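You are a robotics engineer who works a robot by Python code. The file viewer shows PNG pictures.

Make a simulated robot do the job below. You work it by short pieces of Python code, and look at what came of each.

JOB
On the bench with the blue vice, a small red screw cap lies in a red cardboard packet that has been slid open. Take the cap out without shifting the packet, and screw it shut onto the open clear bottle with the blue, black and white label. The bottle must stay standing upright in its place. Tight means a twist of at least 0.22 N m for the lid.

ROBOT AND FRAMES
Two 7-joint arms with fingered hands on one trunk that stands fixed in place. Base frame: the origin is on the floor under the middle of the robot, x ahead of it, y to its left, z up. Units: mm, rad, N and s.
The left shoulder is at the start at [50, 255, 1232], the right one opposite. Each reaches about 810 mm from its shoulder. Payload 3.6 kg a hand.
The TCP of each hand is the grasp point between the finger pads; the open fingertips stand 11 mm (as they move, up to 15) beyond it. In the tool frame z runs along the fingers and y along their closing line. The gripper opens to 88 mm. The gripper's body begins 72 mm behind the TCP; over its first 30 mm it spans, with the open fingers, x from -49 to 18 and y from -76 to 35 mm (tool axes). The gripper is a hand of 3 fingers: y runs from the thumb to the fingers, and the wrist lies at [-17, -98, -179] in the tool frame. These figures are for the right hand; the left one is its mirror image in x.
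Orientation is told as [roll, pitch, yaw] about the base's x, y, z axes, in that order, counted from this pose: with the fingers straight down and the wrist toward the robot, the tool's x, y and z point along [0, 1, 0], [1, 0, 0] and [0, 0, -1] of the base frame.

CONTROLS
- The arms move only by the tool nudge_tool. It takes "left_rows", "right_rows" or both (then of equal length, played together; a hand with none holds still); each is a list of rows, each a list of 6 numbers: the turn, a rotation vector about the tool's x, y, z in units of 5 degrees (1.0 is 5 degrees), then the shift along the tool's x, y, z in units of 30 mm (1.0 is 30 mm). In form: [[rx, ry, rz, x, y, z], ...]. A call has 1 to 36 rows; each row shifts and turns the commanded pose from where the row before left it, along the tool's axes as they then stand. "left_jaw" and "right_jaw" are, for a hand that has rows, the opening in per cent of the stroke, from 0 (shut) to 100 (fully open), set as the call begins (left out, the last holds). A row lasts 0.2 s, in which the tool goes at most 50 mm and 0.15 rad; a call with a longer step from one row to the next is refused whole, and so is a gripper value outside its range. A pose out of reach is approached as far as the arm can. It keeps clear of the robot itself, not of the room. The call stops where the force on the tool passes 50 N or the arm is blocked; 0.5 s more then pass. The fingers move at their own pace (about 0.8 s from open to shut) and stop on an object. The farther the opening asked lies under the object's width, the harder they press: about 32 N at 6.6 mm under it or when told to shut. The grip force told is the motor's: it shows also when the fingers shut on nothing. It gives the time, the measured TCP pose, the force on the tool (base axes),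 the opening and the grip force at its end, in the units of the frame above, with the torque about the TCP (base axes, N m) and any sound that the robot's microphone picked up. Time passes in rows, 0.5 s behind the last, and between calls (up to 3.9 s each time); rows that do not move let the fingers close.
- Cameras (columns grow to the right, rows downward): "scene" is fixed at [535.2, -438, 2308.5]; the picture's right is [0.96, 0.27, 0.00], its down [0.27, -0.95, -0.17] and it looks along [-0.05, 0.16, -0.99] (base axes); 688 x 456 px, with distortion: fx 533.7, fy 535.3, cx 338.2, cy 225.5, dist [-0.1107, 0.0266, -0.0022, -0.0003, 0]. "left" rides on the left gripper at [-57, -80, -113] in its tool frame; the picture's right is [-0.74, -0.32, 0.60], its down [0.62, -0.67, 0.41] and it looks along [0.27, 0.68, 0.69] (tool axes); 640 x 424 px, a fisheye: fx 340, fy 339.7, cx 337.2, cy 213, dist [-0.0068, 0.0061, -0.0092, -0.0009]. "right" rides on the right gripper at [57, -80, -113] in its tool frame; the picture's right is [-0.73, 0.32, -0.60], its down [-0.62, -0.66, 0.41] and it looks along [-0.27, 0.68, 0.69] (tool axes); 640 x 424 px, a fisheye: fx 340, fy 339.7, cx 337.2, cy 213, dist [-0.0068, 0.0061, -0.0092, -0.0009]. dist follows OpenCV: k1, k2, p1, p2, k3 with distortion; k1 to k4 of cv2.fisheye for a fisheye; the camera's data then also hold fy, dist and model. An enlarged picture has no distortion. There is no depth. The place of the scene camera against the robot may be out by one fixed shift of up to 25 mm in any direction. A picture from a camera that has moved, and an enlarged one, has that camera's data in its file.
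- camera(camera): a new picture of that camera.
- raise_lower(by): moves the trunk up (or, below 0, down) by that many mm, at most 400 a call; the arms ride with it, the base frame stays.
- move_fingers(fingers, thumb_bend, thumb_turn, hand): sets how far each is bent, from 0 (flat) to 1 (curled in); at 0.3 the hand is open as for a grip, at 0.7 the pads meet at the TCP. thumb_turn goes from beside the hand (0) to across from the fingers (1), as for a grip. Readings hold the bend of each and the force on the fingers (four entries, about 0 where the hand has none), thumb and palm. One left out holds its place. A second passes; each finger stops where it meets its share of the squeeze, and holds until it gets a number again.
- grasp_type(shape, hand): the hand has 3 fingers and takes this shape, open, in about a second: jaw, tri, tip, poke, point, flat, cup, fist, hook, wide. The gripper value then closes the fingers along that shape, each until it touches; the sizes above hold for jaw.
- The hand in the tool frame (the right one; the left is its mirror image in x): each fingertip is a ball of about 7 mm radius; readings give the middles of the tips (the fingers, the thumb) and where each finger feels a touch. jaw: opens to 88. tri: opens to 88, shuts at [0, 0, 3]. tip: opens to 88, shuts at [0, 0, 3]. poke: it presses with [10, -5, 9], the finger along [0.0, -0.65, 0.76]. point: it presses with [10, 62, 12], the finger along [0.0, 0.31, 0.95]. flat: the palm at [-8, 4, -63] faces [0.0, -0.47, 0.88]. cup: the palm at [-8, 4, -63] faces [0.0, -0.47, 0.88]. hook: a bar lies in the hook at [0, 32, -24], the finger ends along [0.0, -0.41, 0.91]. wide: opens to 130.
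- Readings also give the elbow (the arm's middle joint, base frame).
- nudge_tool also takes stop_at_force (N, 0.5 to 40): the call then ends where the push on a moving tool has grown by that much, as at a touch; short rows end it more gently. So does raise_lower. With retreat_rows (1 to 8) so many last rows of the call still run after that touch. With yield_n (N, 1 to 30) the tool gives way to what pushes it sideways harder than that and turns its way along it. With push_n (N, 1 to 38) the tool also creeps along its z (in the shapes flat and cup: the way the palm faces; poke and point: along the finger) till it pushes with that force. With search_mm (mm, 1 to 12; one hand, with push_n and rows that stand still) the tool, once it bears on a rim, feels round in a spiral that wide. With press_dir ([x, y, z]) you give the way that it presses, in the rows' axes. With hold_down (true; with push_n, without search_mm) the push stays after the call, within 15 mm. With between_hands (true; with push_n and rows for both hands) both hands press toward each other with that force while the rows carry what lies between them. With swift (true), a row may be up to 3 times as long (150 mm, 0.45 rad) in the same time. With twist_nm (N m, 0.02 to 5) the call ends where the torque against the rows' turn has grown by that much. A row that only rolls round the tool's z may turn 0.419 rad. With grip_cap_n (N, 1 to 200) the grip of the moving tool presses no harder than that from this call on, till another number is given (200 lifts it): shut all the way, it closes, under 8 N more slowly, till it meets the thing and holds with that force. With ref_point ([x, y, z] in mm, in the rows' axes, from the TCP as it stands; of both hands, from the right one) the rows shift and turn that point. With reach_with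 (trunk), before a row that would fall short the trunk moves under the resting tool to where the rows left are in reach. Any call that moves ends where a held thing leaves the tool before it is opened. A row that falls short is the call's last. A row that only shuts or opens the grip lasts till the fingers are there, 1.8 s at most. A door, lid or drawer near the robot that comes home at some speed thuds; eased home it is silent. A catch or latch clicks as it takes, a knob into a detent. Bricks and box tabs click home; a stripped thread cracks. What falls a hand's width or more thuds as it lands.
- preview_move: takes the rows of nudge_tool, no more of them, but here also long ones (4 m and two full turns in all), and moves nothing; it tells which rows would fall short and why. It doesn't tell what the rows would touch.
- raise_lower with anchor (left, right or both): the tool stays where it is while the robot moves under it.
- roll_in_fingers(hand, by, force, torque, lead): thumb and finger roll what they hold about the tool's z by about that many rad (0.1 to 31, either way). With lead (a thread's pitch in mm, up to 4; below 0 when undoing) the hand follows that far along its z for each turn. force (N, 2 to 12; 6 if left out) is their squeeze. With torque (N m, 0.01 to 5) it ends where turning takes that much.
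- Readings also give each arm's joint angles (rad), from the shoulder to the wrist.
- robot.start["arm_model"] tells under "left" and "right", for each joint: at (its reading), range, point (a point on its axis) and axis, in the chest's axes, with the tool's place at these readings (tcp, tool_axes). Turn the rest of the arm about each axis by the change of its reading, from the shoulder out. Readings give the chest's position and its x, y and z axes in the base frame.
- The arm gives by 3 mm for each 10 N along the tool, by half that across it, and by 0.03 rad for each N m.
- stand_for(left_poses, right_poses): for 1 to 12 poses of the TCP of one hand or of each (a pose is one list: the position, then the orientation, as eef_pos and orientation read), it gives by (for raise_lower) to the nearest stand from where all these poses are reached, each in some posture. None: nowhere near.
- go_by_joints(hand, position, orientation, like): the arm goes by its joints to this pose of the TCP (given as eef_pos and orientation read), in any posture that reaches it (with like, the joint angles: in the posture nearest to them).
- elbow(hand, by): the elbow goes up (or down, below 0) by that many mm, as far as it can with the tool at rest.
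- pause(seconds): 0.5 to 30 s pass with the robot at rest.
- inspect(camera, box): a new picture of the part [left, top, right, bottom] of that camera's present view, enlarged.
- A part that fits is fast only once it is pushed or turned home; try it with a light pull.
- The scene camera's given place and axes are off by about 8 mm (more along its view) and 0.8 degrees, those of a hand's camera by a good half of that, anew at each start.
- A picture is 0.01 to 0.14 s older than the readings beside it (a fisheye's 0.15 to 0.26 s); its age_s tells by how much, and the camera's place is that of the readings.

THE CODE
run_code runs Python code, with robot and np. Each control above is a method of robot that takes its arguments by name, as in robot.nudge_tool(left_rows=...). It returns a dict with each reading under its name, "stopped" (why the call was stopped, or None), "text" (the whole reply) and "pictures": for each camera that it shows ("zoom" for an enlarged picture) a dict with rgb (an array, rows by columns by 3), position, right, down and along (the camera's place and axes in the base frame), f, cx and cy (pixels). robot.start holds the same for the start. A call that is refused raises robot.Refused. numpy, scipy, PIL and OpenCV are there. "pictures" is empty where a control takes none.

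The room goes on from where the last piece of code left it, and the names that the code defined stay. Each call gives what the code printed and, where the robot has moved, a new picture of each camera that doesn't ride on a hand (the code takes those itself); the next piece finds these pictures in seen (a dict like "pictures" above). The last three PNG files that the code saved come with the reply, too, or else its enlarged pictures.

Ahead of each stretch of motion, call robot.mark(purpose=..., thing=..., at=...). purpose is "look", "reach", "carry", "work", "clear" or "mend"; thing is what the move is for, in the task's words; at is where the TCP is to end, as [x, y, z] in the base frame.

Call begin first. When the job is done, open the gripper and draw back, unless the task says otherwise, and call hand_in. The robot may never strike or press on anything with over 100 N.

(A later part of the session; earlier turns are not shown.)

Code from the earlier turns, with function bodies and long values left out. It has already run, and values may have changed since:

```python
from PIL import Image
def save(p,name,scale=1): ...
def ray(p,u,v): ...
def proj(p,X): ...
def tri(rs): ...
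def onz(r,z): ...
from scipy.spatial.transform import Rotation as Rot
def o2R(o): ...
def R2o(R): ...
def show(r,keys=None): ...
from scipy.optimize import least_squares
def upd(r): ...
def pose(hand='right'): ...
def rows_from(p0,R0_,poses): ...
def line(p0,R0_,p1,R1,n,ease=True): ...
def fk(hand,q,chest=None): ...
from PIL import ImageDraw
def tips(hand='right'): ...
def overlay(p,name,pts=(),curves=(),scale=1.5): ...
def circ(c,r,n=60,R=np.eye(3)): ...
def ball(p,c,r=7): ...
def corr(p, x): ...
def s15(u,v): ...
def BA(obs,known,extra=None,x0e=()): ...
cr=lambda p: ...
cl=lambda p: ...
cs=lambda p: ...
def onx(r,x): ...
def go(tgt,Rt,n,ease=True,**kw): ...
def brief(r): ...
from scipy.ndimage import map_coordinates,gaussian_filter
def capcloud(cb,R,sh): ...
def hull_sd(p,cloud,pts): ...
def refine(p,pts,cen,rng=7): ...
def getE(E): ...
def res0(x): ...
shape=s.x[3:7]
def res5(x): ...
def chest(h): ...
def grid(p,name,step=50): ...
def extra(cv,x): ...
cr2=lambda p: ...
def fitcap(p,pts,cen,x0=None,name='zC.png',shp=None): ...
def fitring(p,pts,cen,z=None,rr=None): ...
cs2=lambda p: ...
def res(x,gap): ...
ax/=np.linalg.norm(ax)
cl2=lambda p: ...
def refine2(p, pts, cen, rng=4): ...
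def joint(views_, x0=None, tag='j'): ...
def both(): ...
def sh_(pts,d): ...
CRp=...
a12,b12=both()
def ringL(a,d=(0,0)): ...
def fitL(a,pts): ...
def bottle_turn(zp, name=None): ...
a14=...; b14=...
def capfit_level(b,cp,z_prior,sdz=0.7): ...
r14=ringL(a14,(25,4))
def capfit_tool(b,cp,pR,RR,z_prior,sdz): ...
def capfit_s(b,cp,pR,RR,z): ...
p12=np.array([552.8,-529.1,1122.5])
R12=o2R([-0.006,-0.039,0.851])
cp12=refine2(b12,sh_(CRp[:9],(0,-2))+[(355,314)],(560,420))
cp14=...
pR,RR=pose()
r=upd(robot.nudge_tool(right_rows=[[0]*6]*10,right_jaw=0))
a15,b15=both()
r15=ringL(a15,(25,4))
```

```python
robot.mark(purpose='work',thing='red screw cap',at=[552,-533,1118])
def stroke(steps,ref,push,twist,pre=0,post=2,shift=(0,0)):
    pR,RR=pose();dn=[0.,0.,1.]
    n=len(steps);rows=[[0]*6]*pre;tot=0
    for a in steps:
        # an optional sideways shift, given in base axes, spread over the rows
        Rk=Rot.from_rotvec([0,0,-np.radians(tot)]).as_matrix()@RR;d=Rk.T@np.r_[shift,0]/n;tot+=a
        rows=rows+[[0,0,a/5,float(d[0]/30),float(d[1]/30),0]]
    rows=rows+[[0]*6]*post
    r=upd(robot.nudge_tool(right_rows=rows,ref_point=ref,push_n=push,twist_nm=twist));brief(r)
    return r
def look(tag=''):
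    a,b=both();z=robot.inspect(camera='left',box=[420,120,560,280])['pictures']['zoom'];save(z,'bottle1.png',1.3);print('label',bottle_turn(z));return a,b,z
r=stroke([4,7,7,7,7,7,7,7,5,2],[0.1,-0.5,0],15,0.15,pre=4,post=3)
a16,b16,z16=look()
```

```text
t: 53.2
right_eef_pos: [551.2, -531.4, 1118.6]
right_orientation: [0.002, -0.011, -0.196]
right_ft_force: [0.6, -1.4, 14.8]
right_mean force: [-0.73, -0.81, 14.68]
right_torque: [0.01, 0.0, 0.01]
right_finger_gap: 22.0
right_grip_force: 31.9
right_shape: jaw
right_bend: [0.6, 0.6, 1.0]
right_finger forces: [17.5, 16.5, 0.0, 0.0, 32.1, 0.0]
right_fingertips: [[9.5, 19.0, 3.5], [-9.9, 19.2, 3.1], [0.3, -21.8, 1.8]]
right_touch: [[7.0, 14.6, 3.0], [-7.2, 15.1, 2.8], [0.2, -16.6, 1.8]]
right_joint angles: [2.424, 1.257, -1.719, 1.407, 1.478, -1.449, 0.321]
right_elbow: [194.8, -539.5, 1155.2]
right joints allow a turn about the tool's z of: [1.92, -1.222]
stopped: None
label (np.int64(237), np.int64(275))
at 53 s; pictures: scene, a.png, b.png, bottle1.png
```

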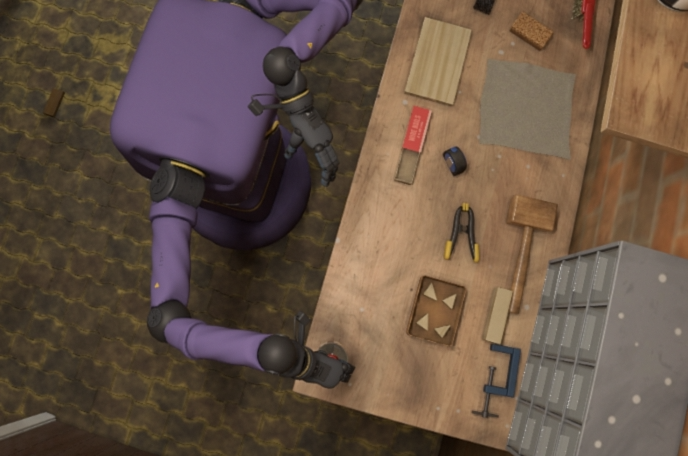

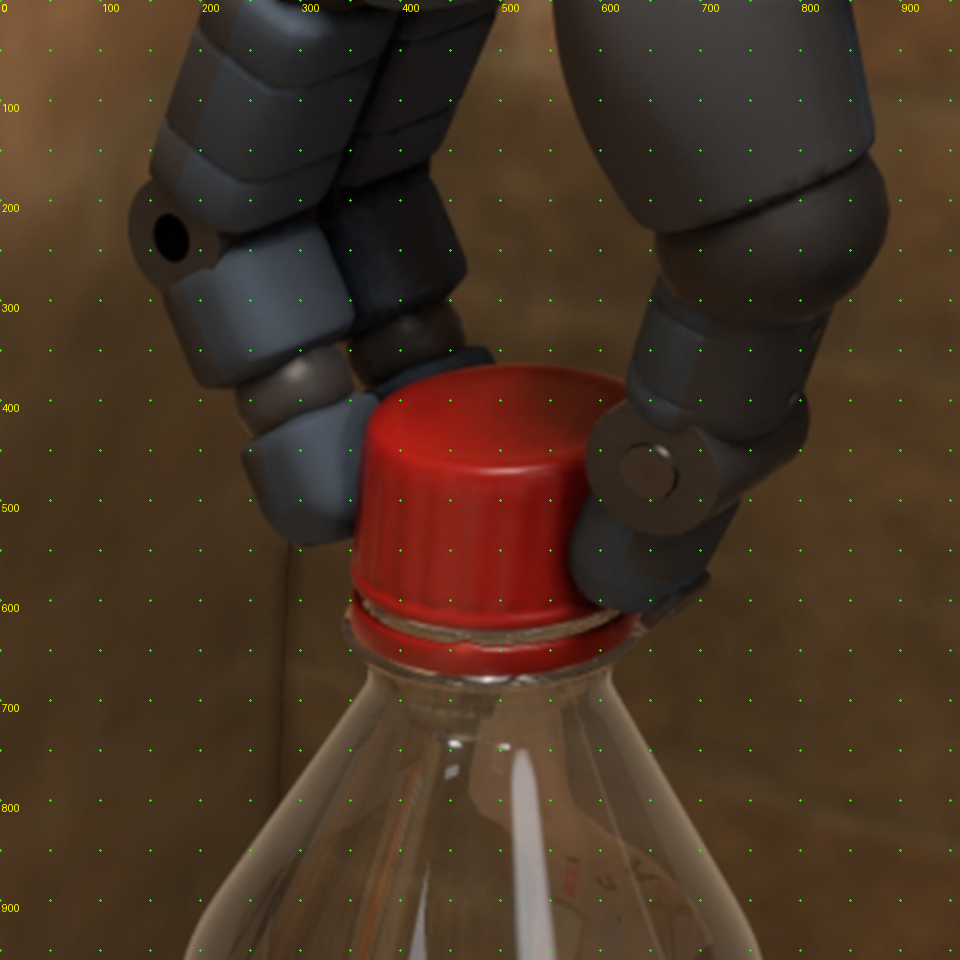

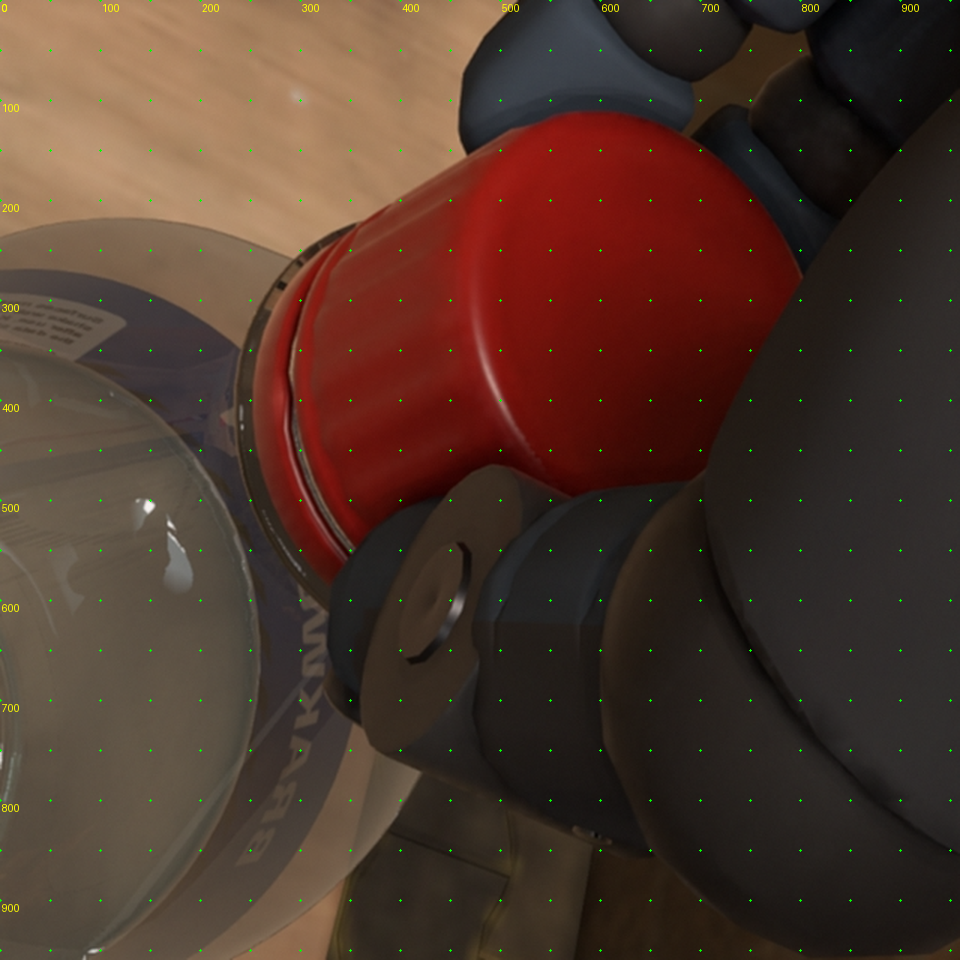

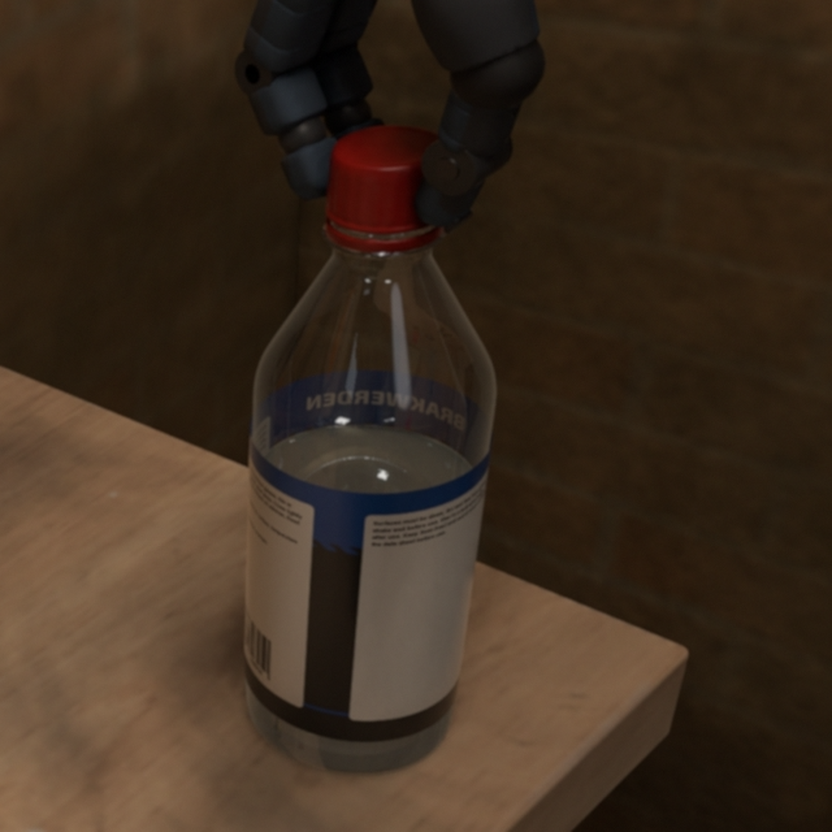

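```python
r=stroke([4,7]+[8]*10+[5,2],[0.1,-0.6,0],20,0.15,pre=1,post=3)
a17,b17,z17=look()
```

```text
t: 55.7
right_eef_pos: [552.8, -534.7, 1118.9]
right_orientation: [0.013, -0.011, -1.139]
right_ft_force: [-0.2, 0.8, 2.7]
right_torque: [0.05, 0.02, -0.03]
right_finger_gap: 21.9
right_grip_force: 32.2
right_shape: jaw
right_bend: [0.6, 0.6, 1.0]
right_finger forces: [17.0, 15.0, 0.0, 0.0, 31.0, 0.1]
right_fingertips: [[9.5, 19.0, 3.5], [-9.9, 19.2, 3.1], [0.3, -21.8, 1.8]]
right_touch: [[7.2, 15.4, 3.4], [-7.7, 15.2, 3.4], [0.5, -18.0, 1.7]]
right_joint angles: [2.382, 1.094, -1.735, 1.443, 1.121, -1.852, 1.278]
right_elbow: [236.4, -520.6, 1177.2]
right joints allow a turn about the tool's z of: [1.047, -2.094]
stopped in row 10 (right hand): the torque grew by the amount asked; the commanded pose is now the measured one
stopped: stopped in row 10 (right hand): the torque grew by the amount asked; the commanded pose is now the measured one
label (np.int64(233), np.int64(271))
at 56 s; pictures: scene, a.png, b.png, bottle1.png
```

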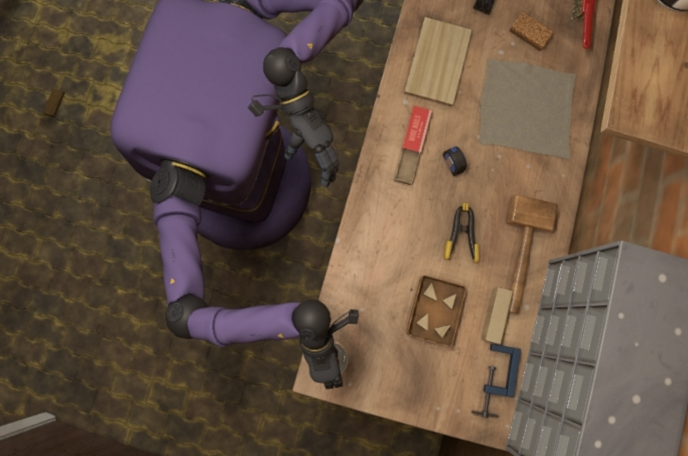

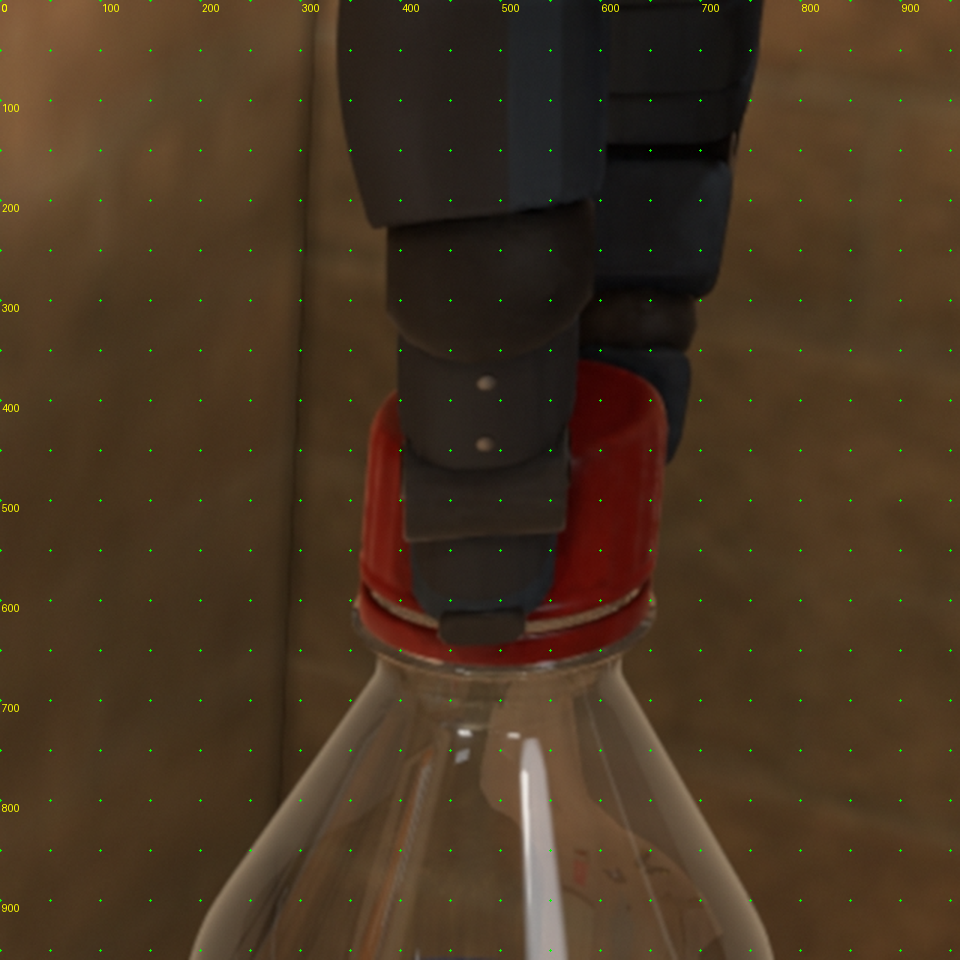

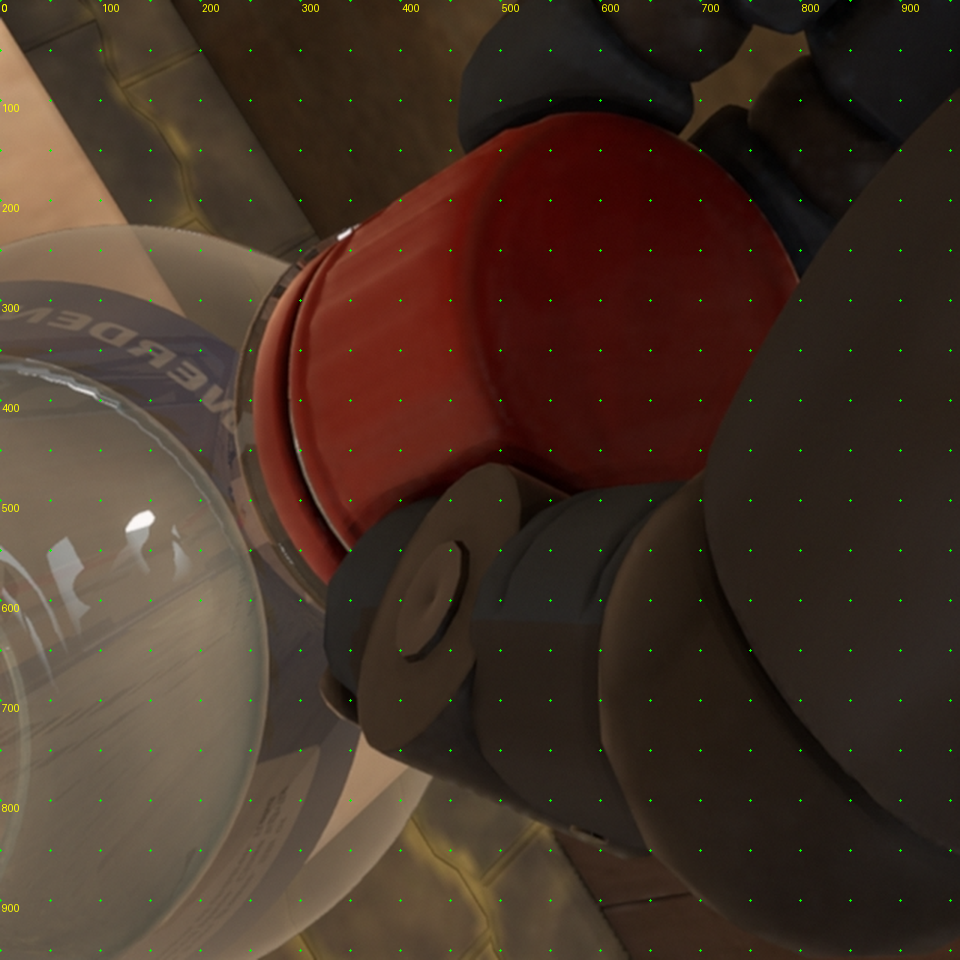

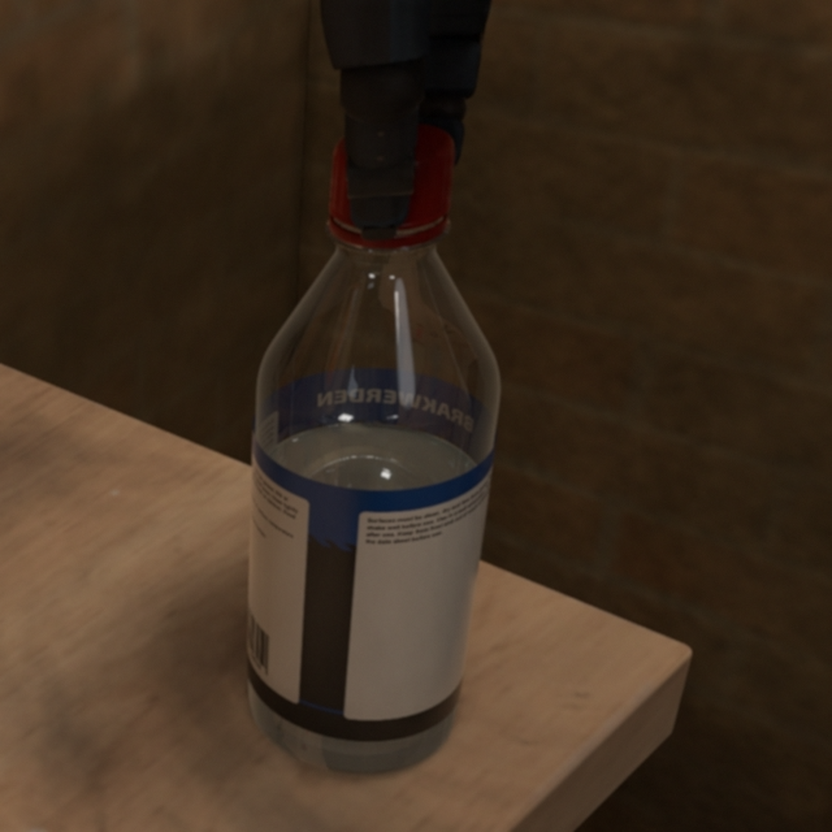

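```python
r=stroke([3]*6,[0.1,-0.6,0],26,0.32,pre=4,post=0)
a18,b18,z18=look()
```

```text
t: 58.9
right_eef_pos: [551.2, -531.5, 1115.8]
right_orientation: [0.028, -0.014, -1.447]
right_ft_force: [-2.7, 0.4, 24.1]
right_torque: [0.06, 0.08, 0.11]
right_finger_gap: 22.0
right_grip_force: 31.5
right_shape: jaw
right_bend: [0.6, 0.62, 1.0]
right_finger forces: [9.0, 26.5, 0.1, 0.1, 34.6, 0.1]
right_fingertips: [[9.5, 19.0, 3.5], [-9.9, 19.2, 3.1], [-4.8, -22.2, 1.5]]
right_touch: [[7.8, 13.5, 3.2], [-6.8, 14.8, 3.0], [-3.7, -16.5, 1.9]]
right_joint angles: [2.334, 1.011, -1.728, 1.356, 1.082, -1.99, 1.532]
right_elbow: [256.2, -505.4, 1181.4]
right joints allow a turn about the tool's z of: [0.873, -2.443]
stopped: None
label (np.int64(228), np.int64(264))
at 59 s; pictures: scene, a.png, b.png, bottle1.png
```

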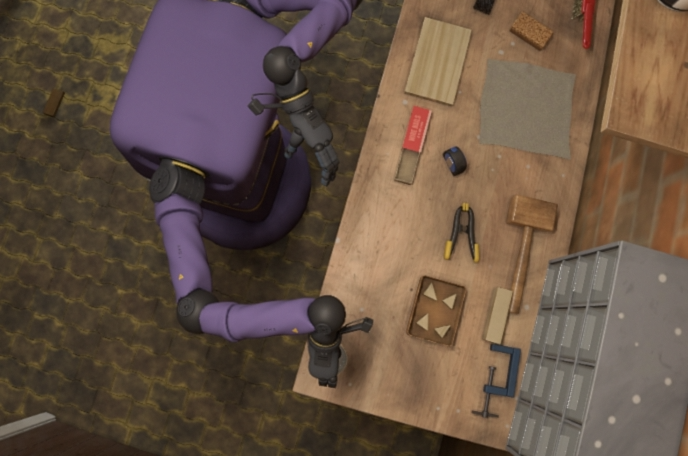

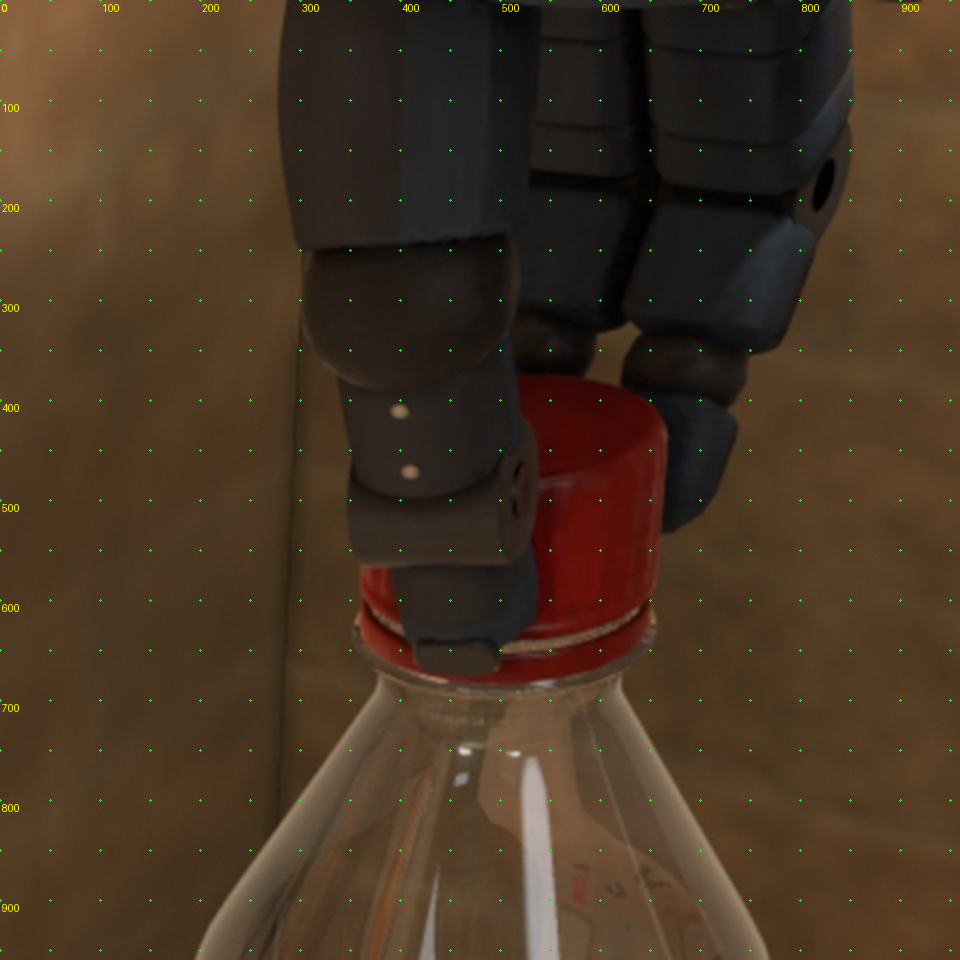

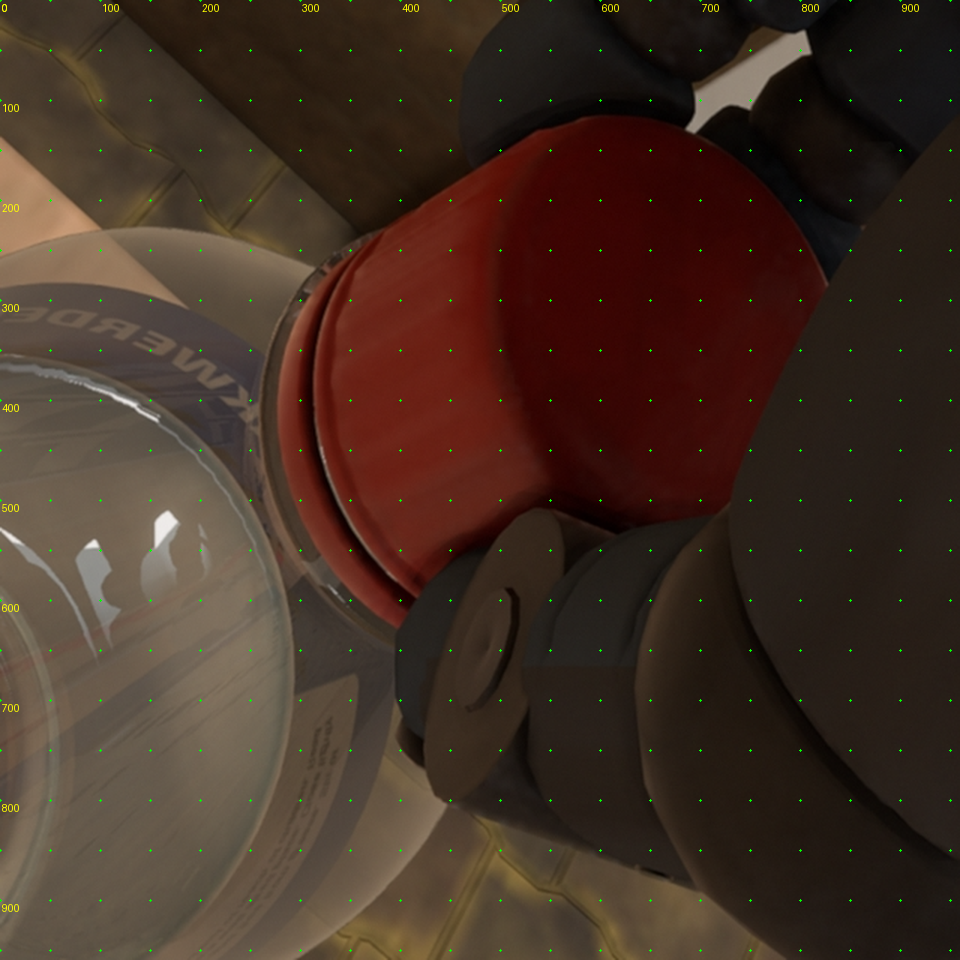

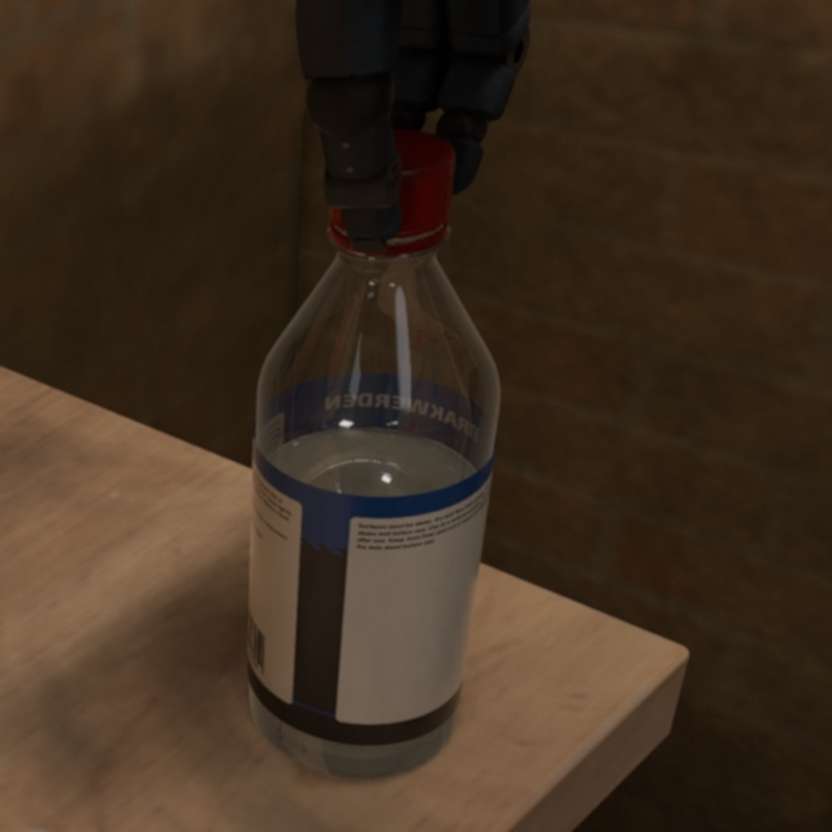

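```python
r=stroke([5,7,7,7,5],[-0.8,-0.6,0],28,0.22,pre=0,post=0,shift=(-0.4,0))
a19,b19,z19=look()
```

```text
t: 61.0
right_eef_pos: [549.0, -531.9, 1112.9]
right_orientation: [0.026, 0.004, -1.982]
right_ft_force: [0.2, -0.8, 26.9]
right_torque: [0.13, 0.13, 0.33]
right_finger_gap: 22.1
right_grip_force: 32.5
right_shape: jaw
right_bend: [0.61, 0.62, 1.0]
right_finger forces: [3.2, 27.9, 0.0, 0.0, 33.4, 0.0]
right_fingertips: [[9.7, 18.0, 2.6], [-9.7, 17.2, 3.2], [-11.3, -20.6, 1.1]]
right_touch: [[7.1, 13.9, 3.0], [-7.8, 13.6, 2.6], [-9.4, -17.3, 0.9]]
right_joint angles: [2.484, 0.778, -2.176, 1.063, 1.415, -2.042, 1.958]
right_elbow: [284.6, -456.8, 1228.4]
right joints allow a turn about the tool's z of: [0.175, -3.142]
stopped: None
label (np.int64(216), np.int64(248))
at 61 s; pictures: scene, a.png, b.png, bottle1.png
```

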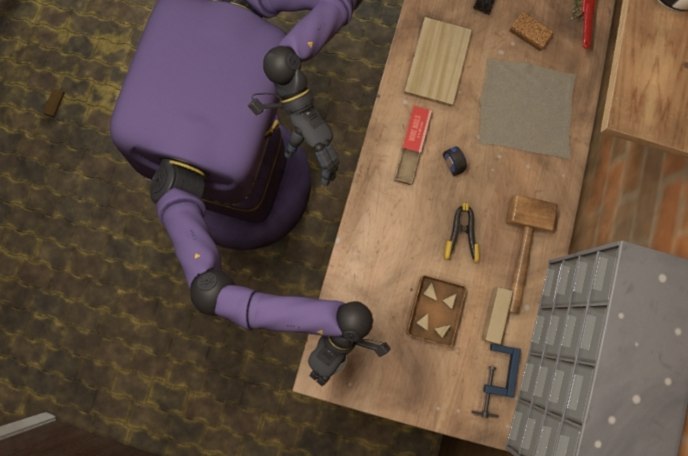

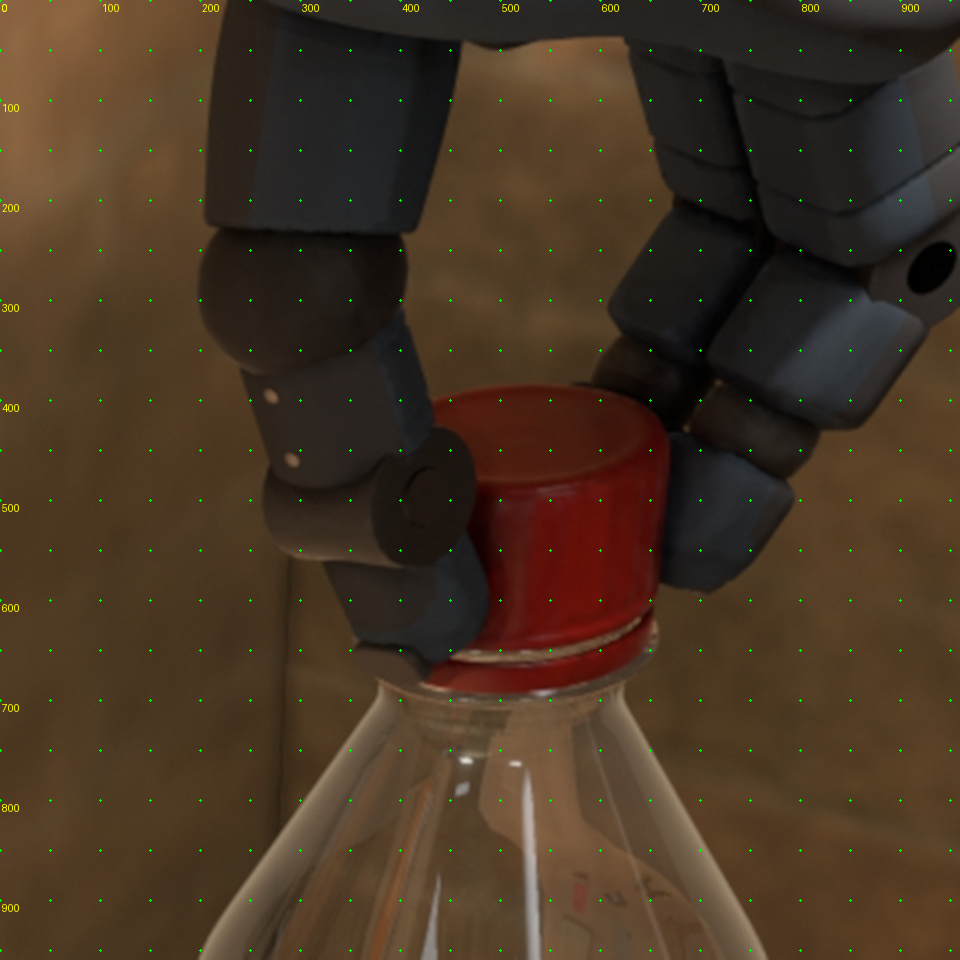

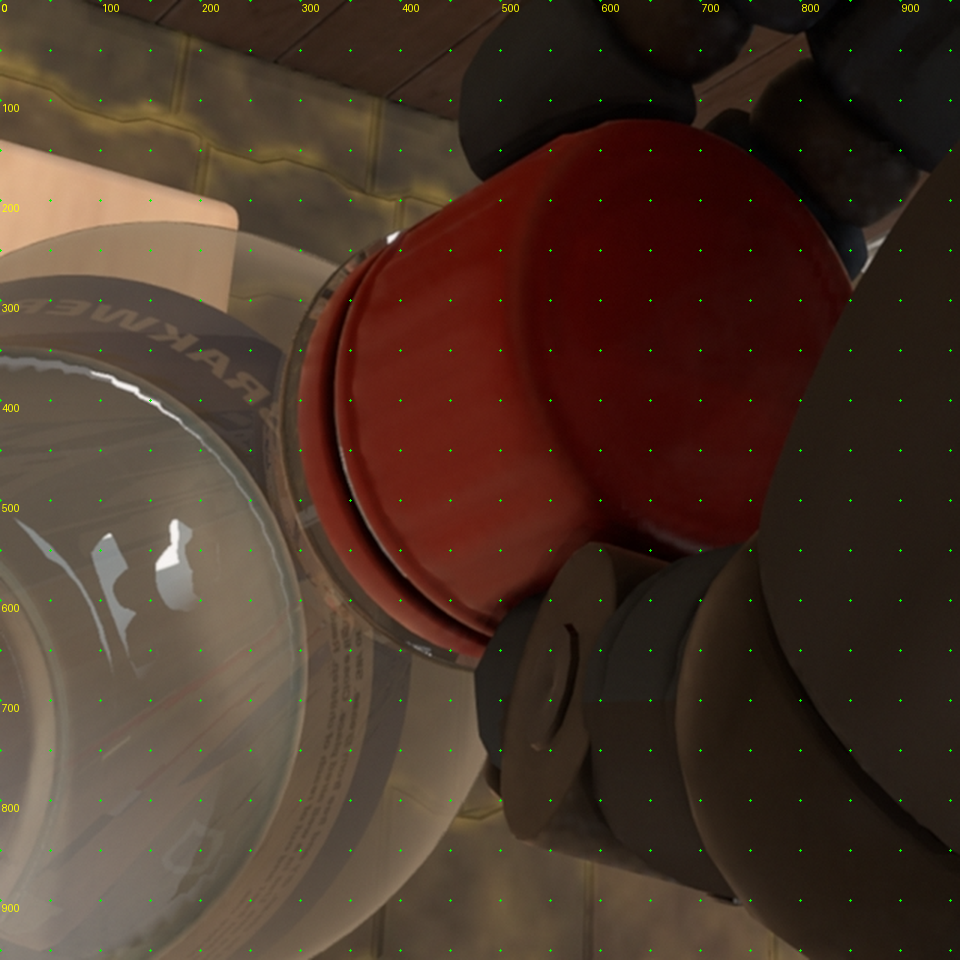

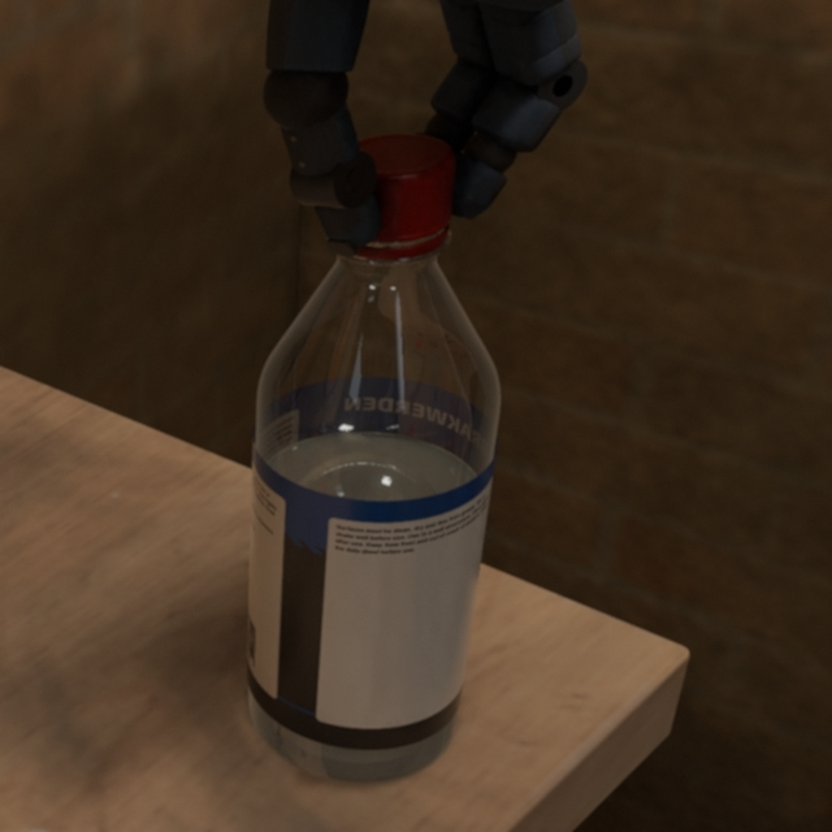

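```python
r=stroke([-3]*7,[-1.8,-0.9,0],15,0.28,pre=0,post=0)
a20,b20,z20=look()
```

```text
t: 62.9
right_eef_pos: [551.8, -531.8, 1114.9]
right_orientation: [0.021, -0.006, -1.634]
right_ft_force: [-0.3, -1.6, 16.2]
right_torque: [0.09, 0.11, -0.09]
right_finger_gap: 22.0
right_grip_force: 32.2
right_shape: jaw
right_bend: [0.6, 0.62, 1.0]
right_finger forces: [18.0, 15.1, 0.0, 0.1, 30.6, 0.0]
right_fingertips: [[9.7, 18.0, 2.6], [-9.7, 17.2, 3.2], [-6.1, -21.4, 1.0]]
right_touch: [[7.1, 14.6, 2.5], [-6.7, 14.1, 2.6], [-4.8, -17.4, 2.0]]
right_joint angles: [2.552, 0.892, -2.149, 1.264, 1.33, -1.922, 1.73]
right_elbow: [257.3, -483.8, 1224.1]
right joints allow a turn about the tool's z of: [0.524, -2.618]
stopped: None
label (np.int64(221), np.int64(256))
at 63 s; pictures: scene, a.png, b.png, bottle1.png
```

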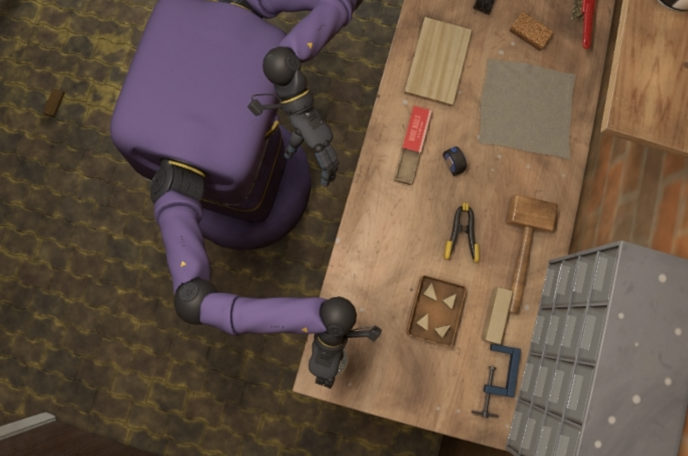

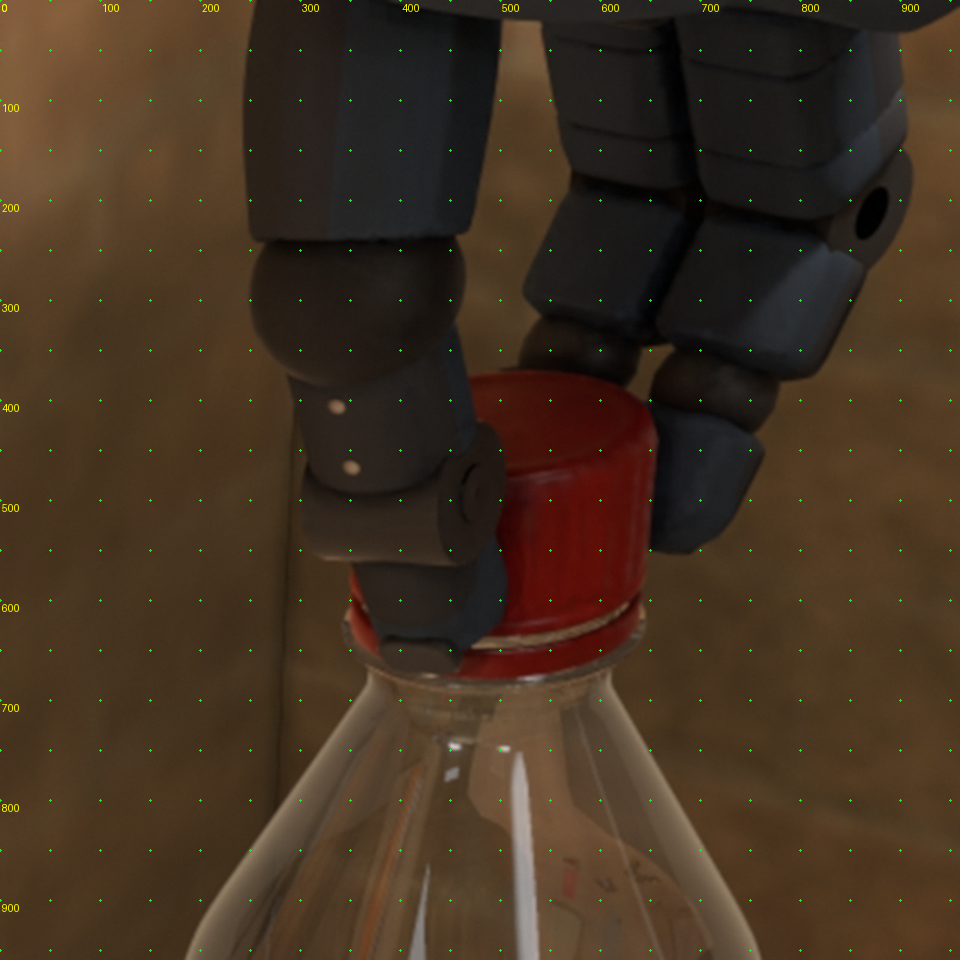

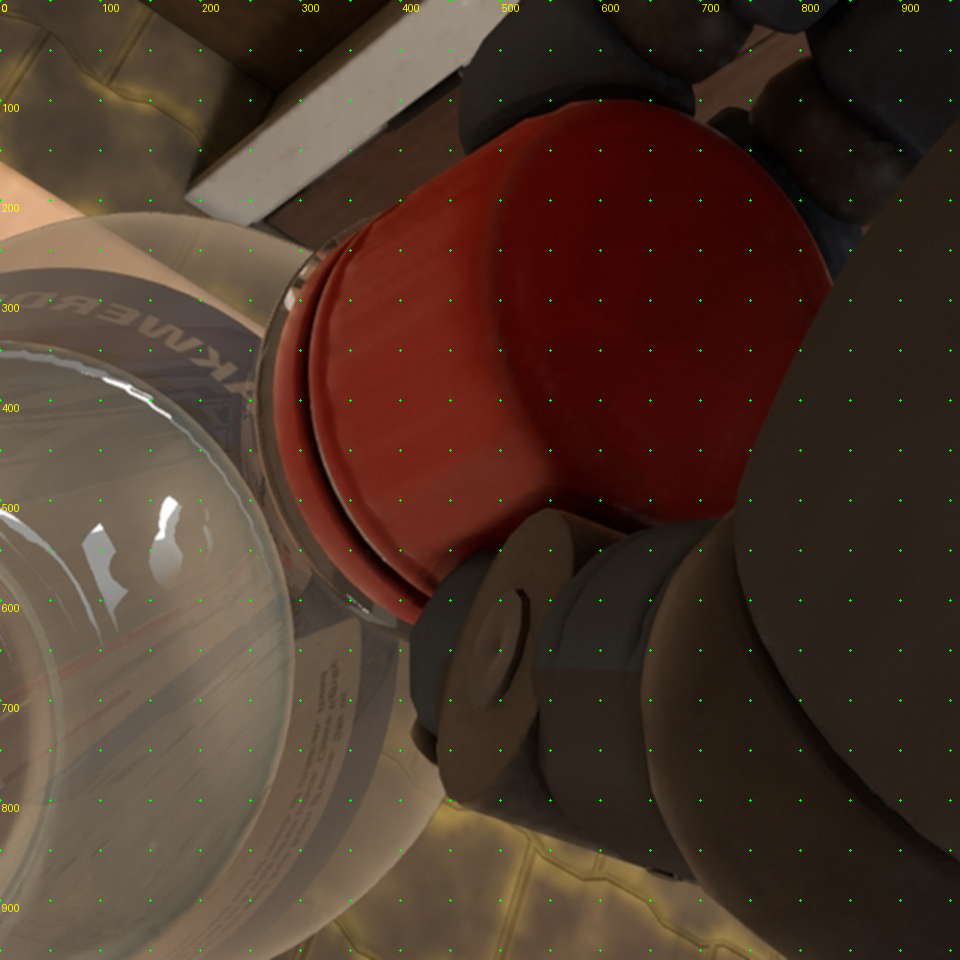

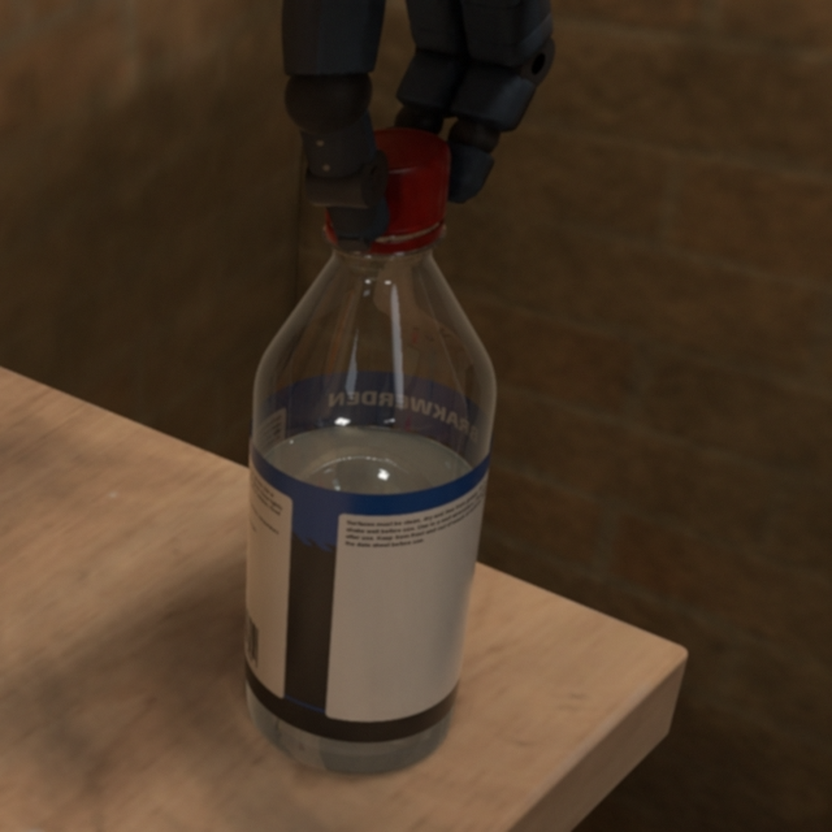

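```python
import matplotlib
matplotlib.use('Agg')
import matplotlib.pyplot as plt
from scipy.ndimage import gaussian_filter1d
def unwrap(p,c,r,zs,th):
    im=np.asarray(p['rgb']).astype(float)
    T,Zz=np.meshgrid(th,zs);X=np.stack([c[0]+r*np.cos(T),c[1]+r*np.sin(T),Zz],-1).reshape(-1,3)
    uv=proj(p,X);return np.stack([map_coordinates(im[...,k],[uv[:,1],uv[:,0]],order=1).reshape(T.shape) for k in range(3)],-1)
def locate(a,d):
    # ring's place in the picture, moved across the line of sight only
    q=cl2(a);pts=refine2(a,sh_([(455,667),(515,663),(565,646),(605,621),(620,592)],d),(476+d[0],600+d[1]),4)
    v=np.array([552,-533,1098.5])-q['position'];v/=np.linalg.norm(v);e1=np.cross(v,[0,0,1.]);e1/=np.linalg.norm(e1);e2=np.cross(v,e1)
    def res(x):
        c=np.array([552,-533,1098.5])+x[0]*e1+x[1]*e2
        return hull_sd(q,np.r_[circ(c-[0,0,3],17.15,120),circ(c+[0,0,1],17.15,120)],pts)
    s=least_squares(res,[0,0]);return np.array([552,-533,1098.5])+s.x[0]*e1+s.x[1]*e2,s.cost
th=np.radians(np.arange(60,200,0.25))
fig,ax=plt.subplots(5,2,figsize=(15,10))
for i,(nm,a,d) in enumerate((('14',a14,(25,4)),('17',a17,(28,-3)),('18',a18,(28,15)),('19',a19,(30,26)),('20',a20,(18,11)))):
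    c_,cost=locate(a,d);print(nm,c_,cost)
    U=unwrap(cl2(a),c_,16.7,np.arange(c_[2]+24,c_[2],-0.2),th)
    ax[i,0].imshow(np.clip(U*2,0,255).astype(np.uint8),extent=[60,200,0,24],aspect='auto');ax[i,0].set_title(nm)
    s_=np.log(U[35:85].sum(2).mean(0));ax[i,1].plot(np.degrees(th),gaussian_filter1d(s_,3)-gaussian_filter1d(s_,24));ax[i,1].set_ylim(-.06,.06);ax[i,1].set_xticks(range(60,200,10));ax[i,1].grid()
plt.tight_layout();plt.savefig('ribs.png',dpi=80)
```

```text
Traceback (most recent call last):
  File "code50", line 2, in <module>
    import matplotlib
ModuleNotFoundError: No module named 'matplotlib'
at 63 s; pictures: none, as the robot has not moved
```

```python
from scipy.ndimage import gaussian_filter1d
def unwrap(p,c,r,zs,th):
    im=np.asarray(p['rgb']).astype(float)
    T,Zz=np.meshgrid(th,zs);X=np.stack([c[0]+r*np.cos(T),c[1]+r*np.sin(T),Zz],-1).reshape(-1,3)
    uv=proj(p,X);return np.stack([map_coordinates(im[...,k],[uv[:,1],uv[:,0]],order=1).reshape(T.shape) for k in range(3)],-1)
def locate(a,d):
    q=cl2(a);pts=refine2(a,sh_([(455,667),(515,663),(565,646),(605,621),(620,592)],d),(476+d[0],600+d[1]),4)
    v=np.array([552,-533,1098.5])-q['position'];v/=np.linalg.norm(v);e1=np.cross(v,[0,0,1.]);e1/=np.linalg.norm(e1);e2=np.cross(v,e1)
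    def res(x):
        c=np.array([552,-533,1098.5])+x[0]*e1+x[1]*e2
        return hull_sd(q,np.r_[circ(c-[0,0,3],17.15,120),circ(c+[0,0,1],17.15,120)],pts)
    s=least_squares(res,[0,0]);return np.array([552,-533,1098.5])+s.x[0]*e1+s.x[1]*e2,s.cost
deg=np.arange(60,200,0.2);th=np.radians(deg)
def strips(items,name):
    out=[]
    for nm,a,d in items:
        c_,cost=locate(a,d);print(nm,c_,round(cost,2))
        U=unwrap(cl2(a),c_,16.7,np.arange(c_[2]+24,c_[2],-0.2),th)
        g=np.log(U.sum(2)+5);hp=gaussian_filter(g,(8,4))-gaussian_filter(g,(8,25))
        H=np.repeat(np.clip(128+hp*3500,0,255)[...,None],3,2)
        row=np.concatenate([np.clip(U*2,0,255),H],1).astype(np.uint8);im=Image.fromarray(row);dd=ImageDraw.Draw(im);dd.text((2,2),nm,fill=(0,255,0))
        for k in range(0,700,50): dd.line([700+k,0,700+k,8],fill=(0,255,0));dd.text((702+k,0),str(60+k//5),fill=(255,255,0))
        out.append(np.array(im))
    Image.fromarray(np.concatenate(out,0)).save(name)
strips((('14',a14,(25,4)),('17',a17,(28,-3)),('18',a18,(28,15)),('19',a19,(30,26)),('20',a20,(18,11))),'ribs.png')
```

```text
14 [ 552.911 -534.315 1101.563] 1.49
17 [ 552.848 -534.943 1102.53 ] 1.6
18 [ 550.253 -535.294 1100.546] 2.23
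19 [ 549.787 -535.003 1099.602] 1.05
20 [ 550.973 -535.239 1101.159] 1.3
at 63 s; pictures: ribs.png
```

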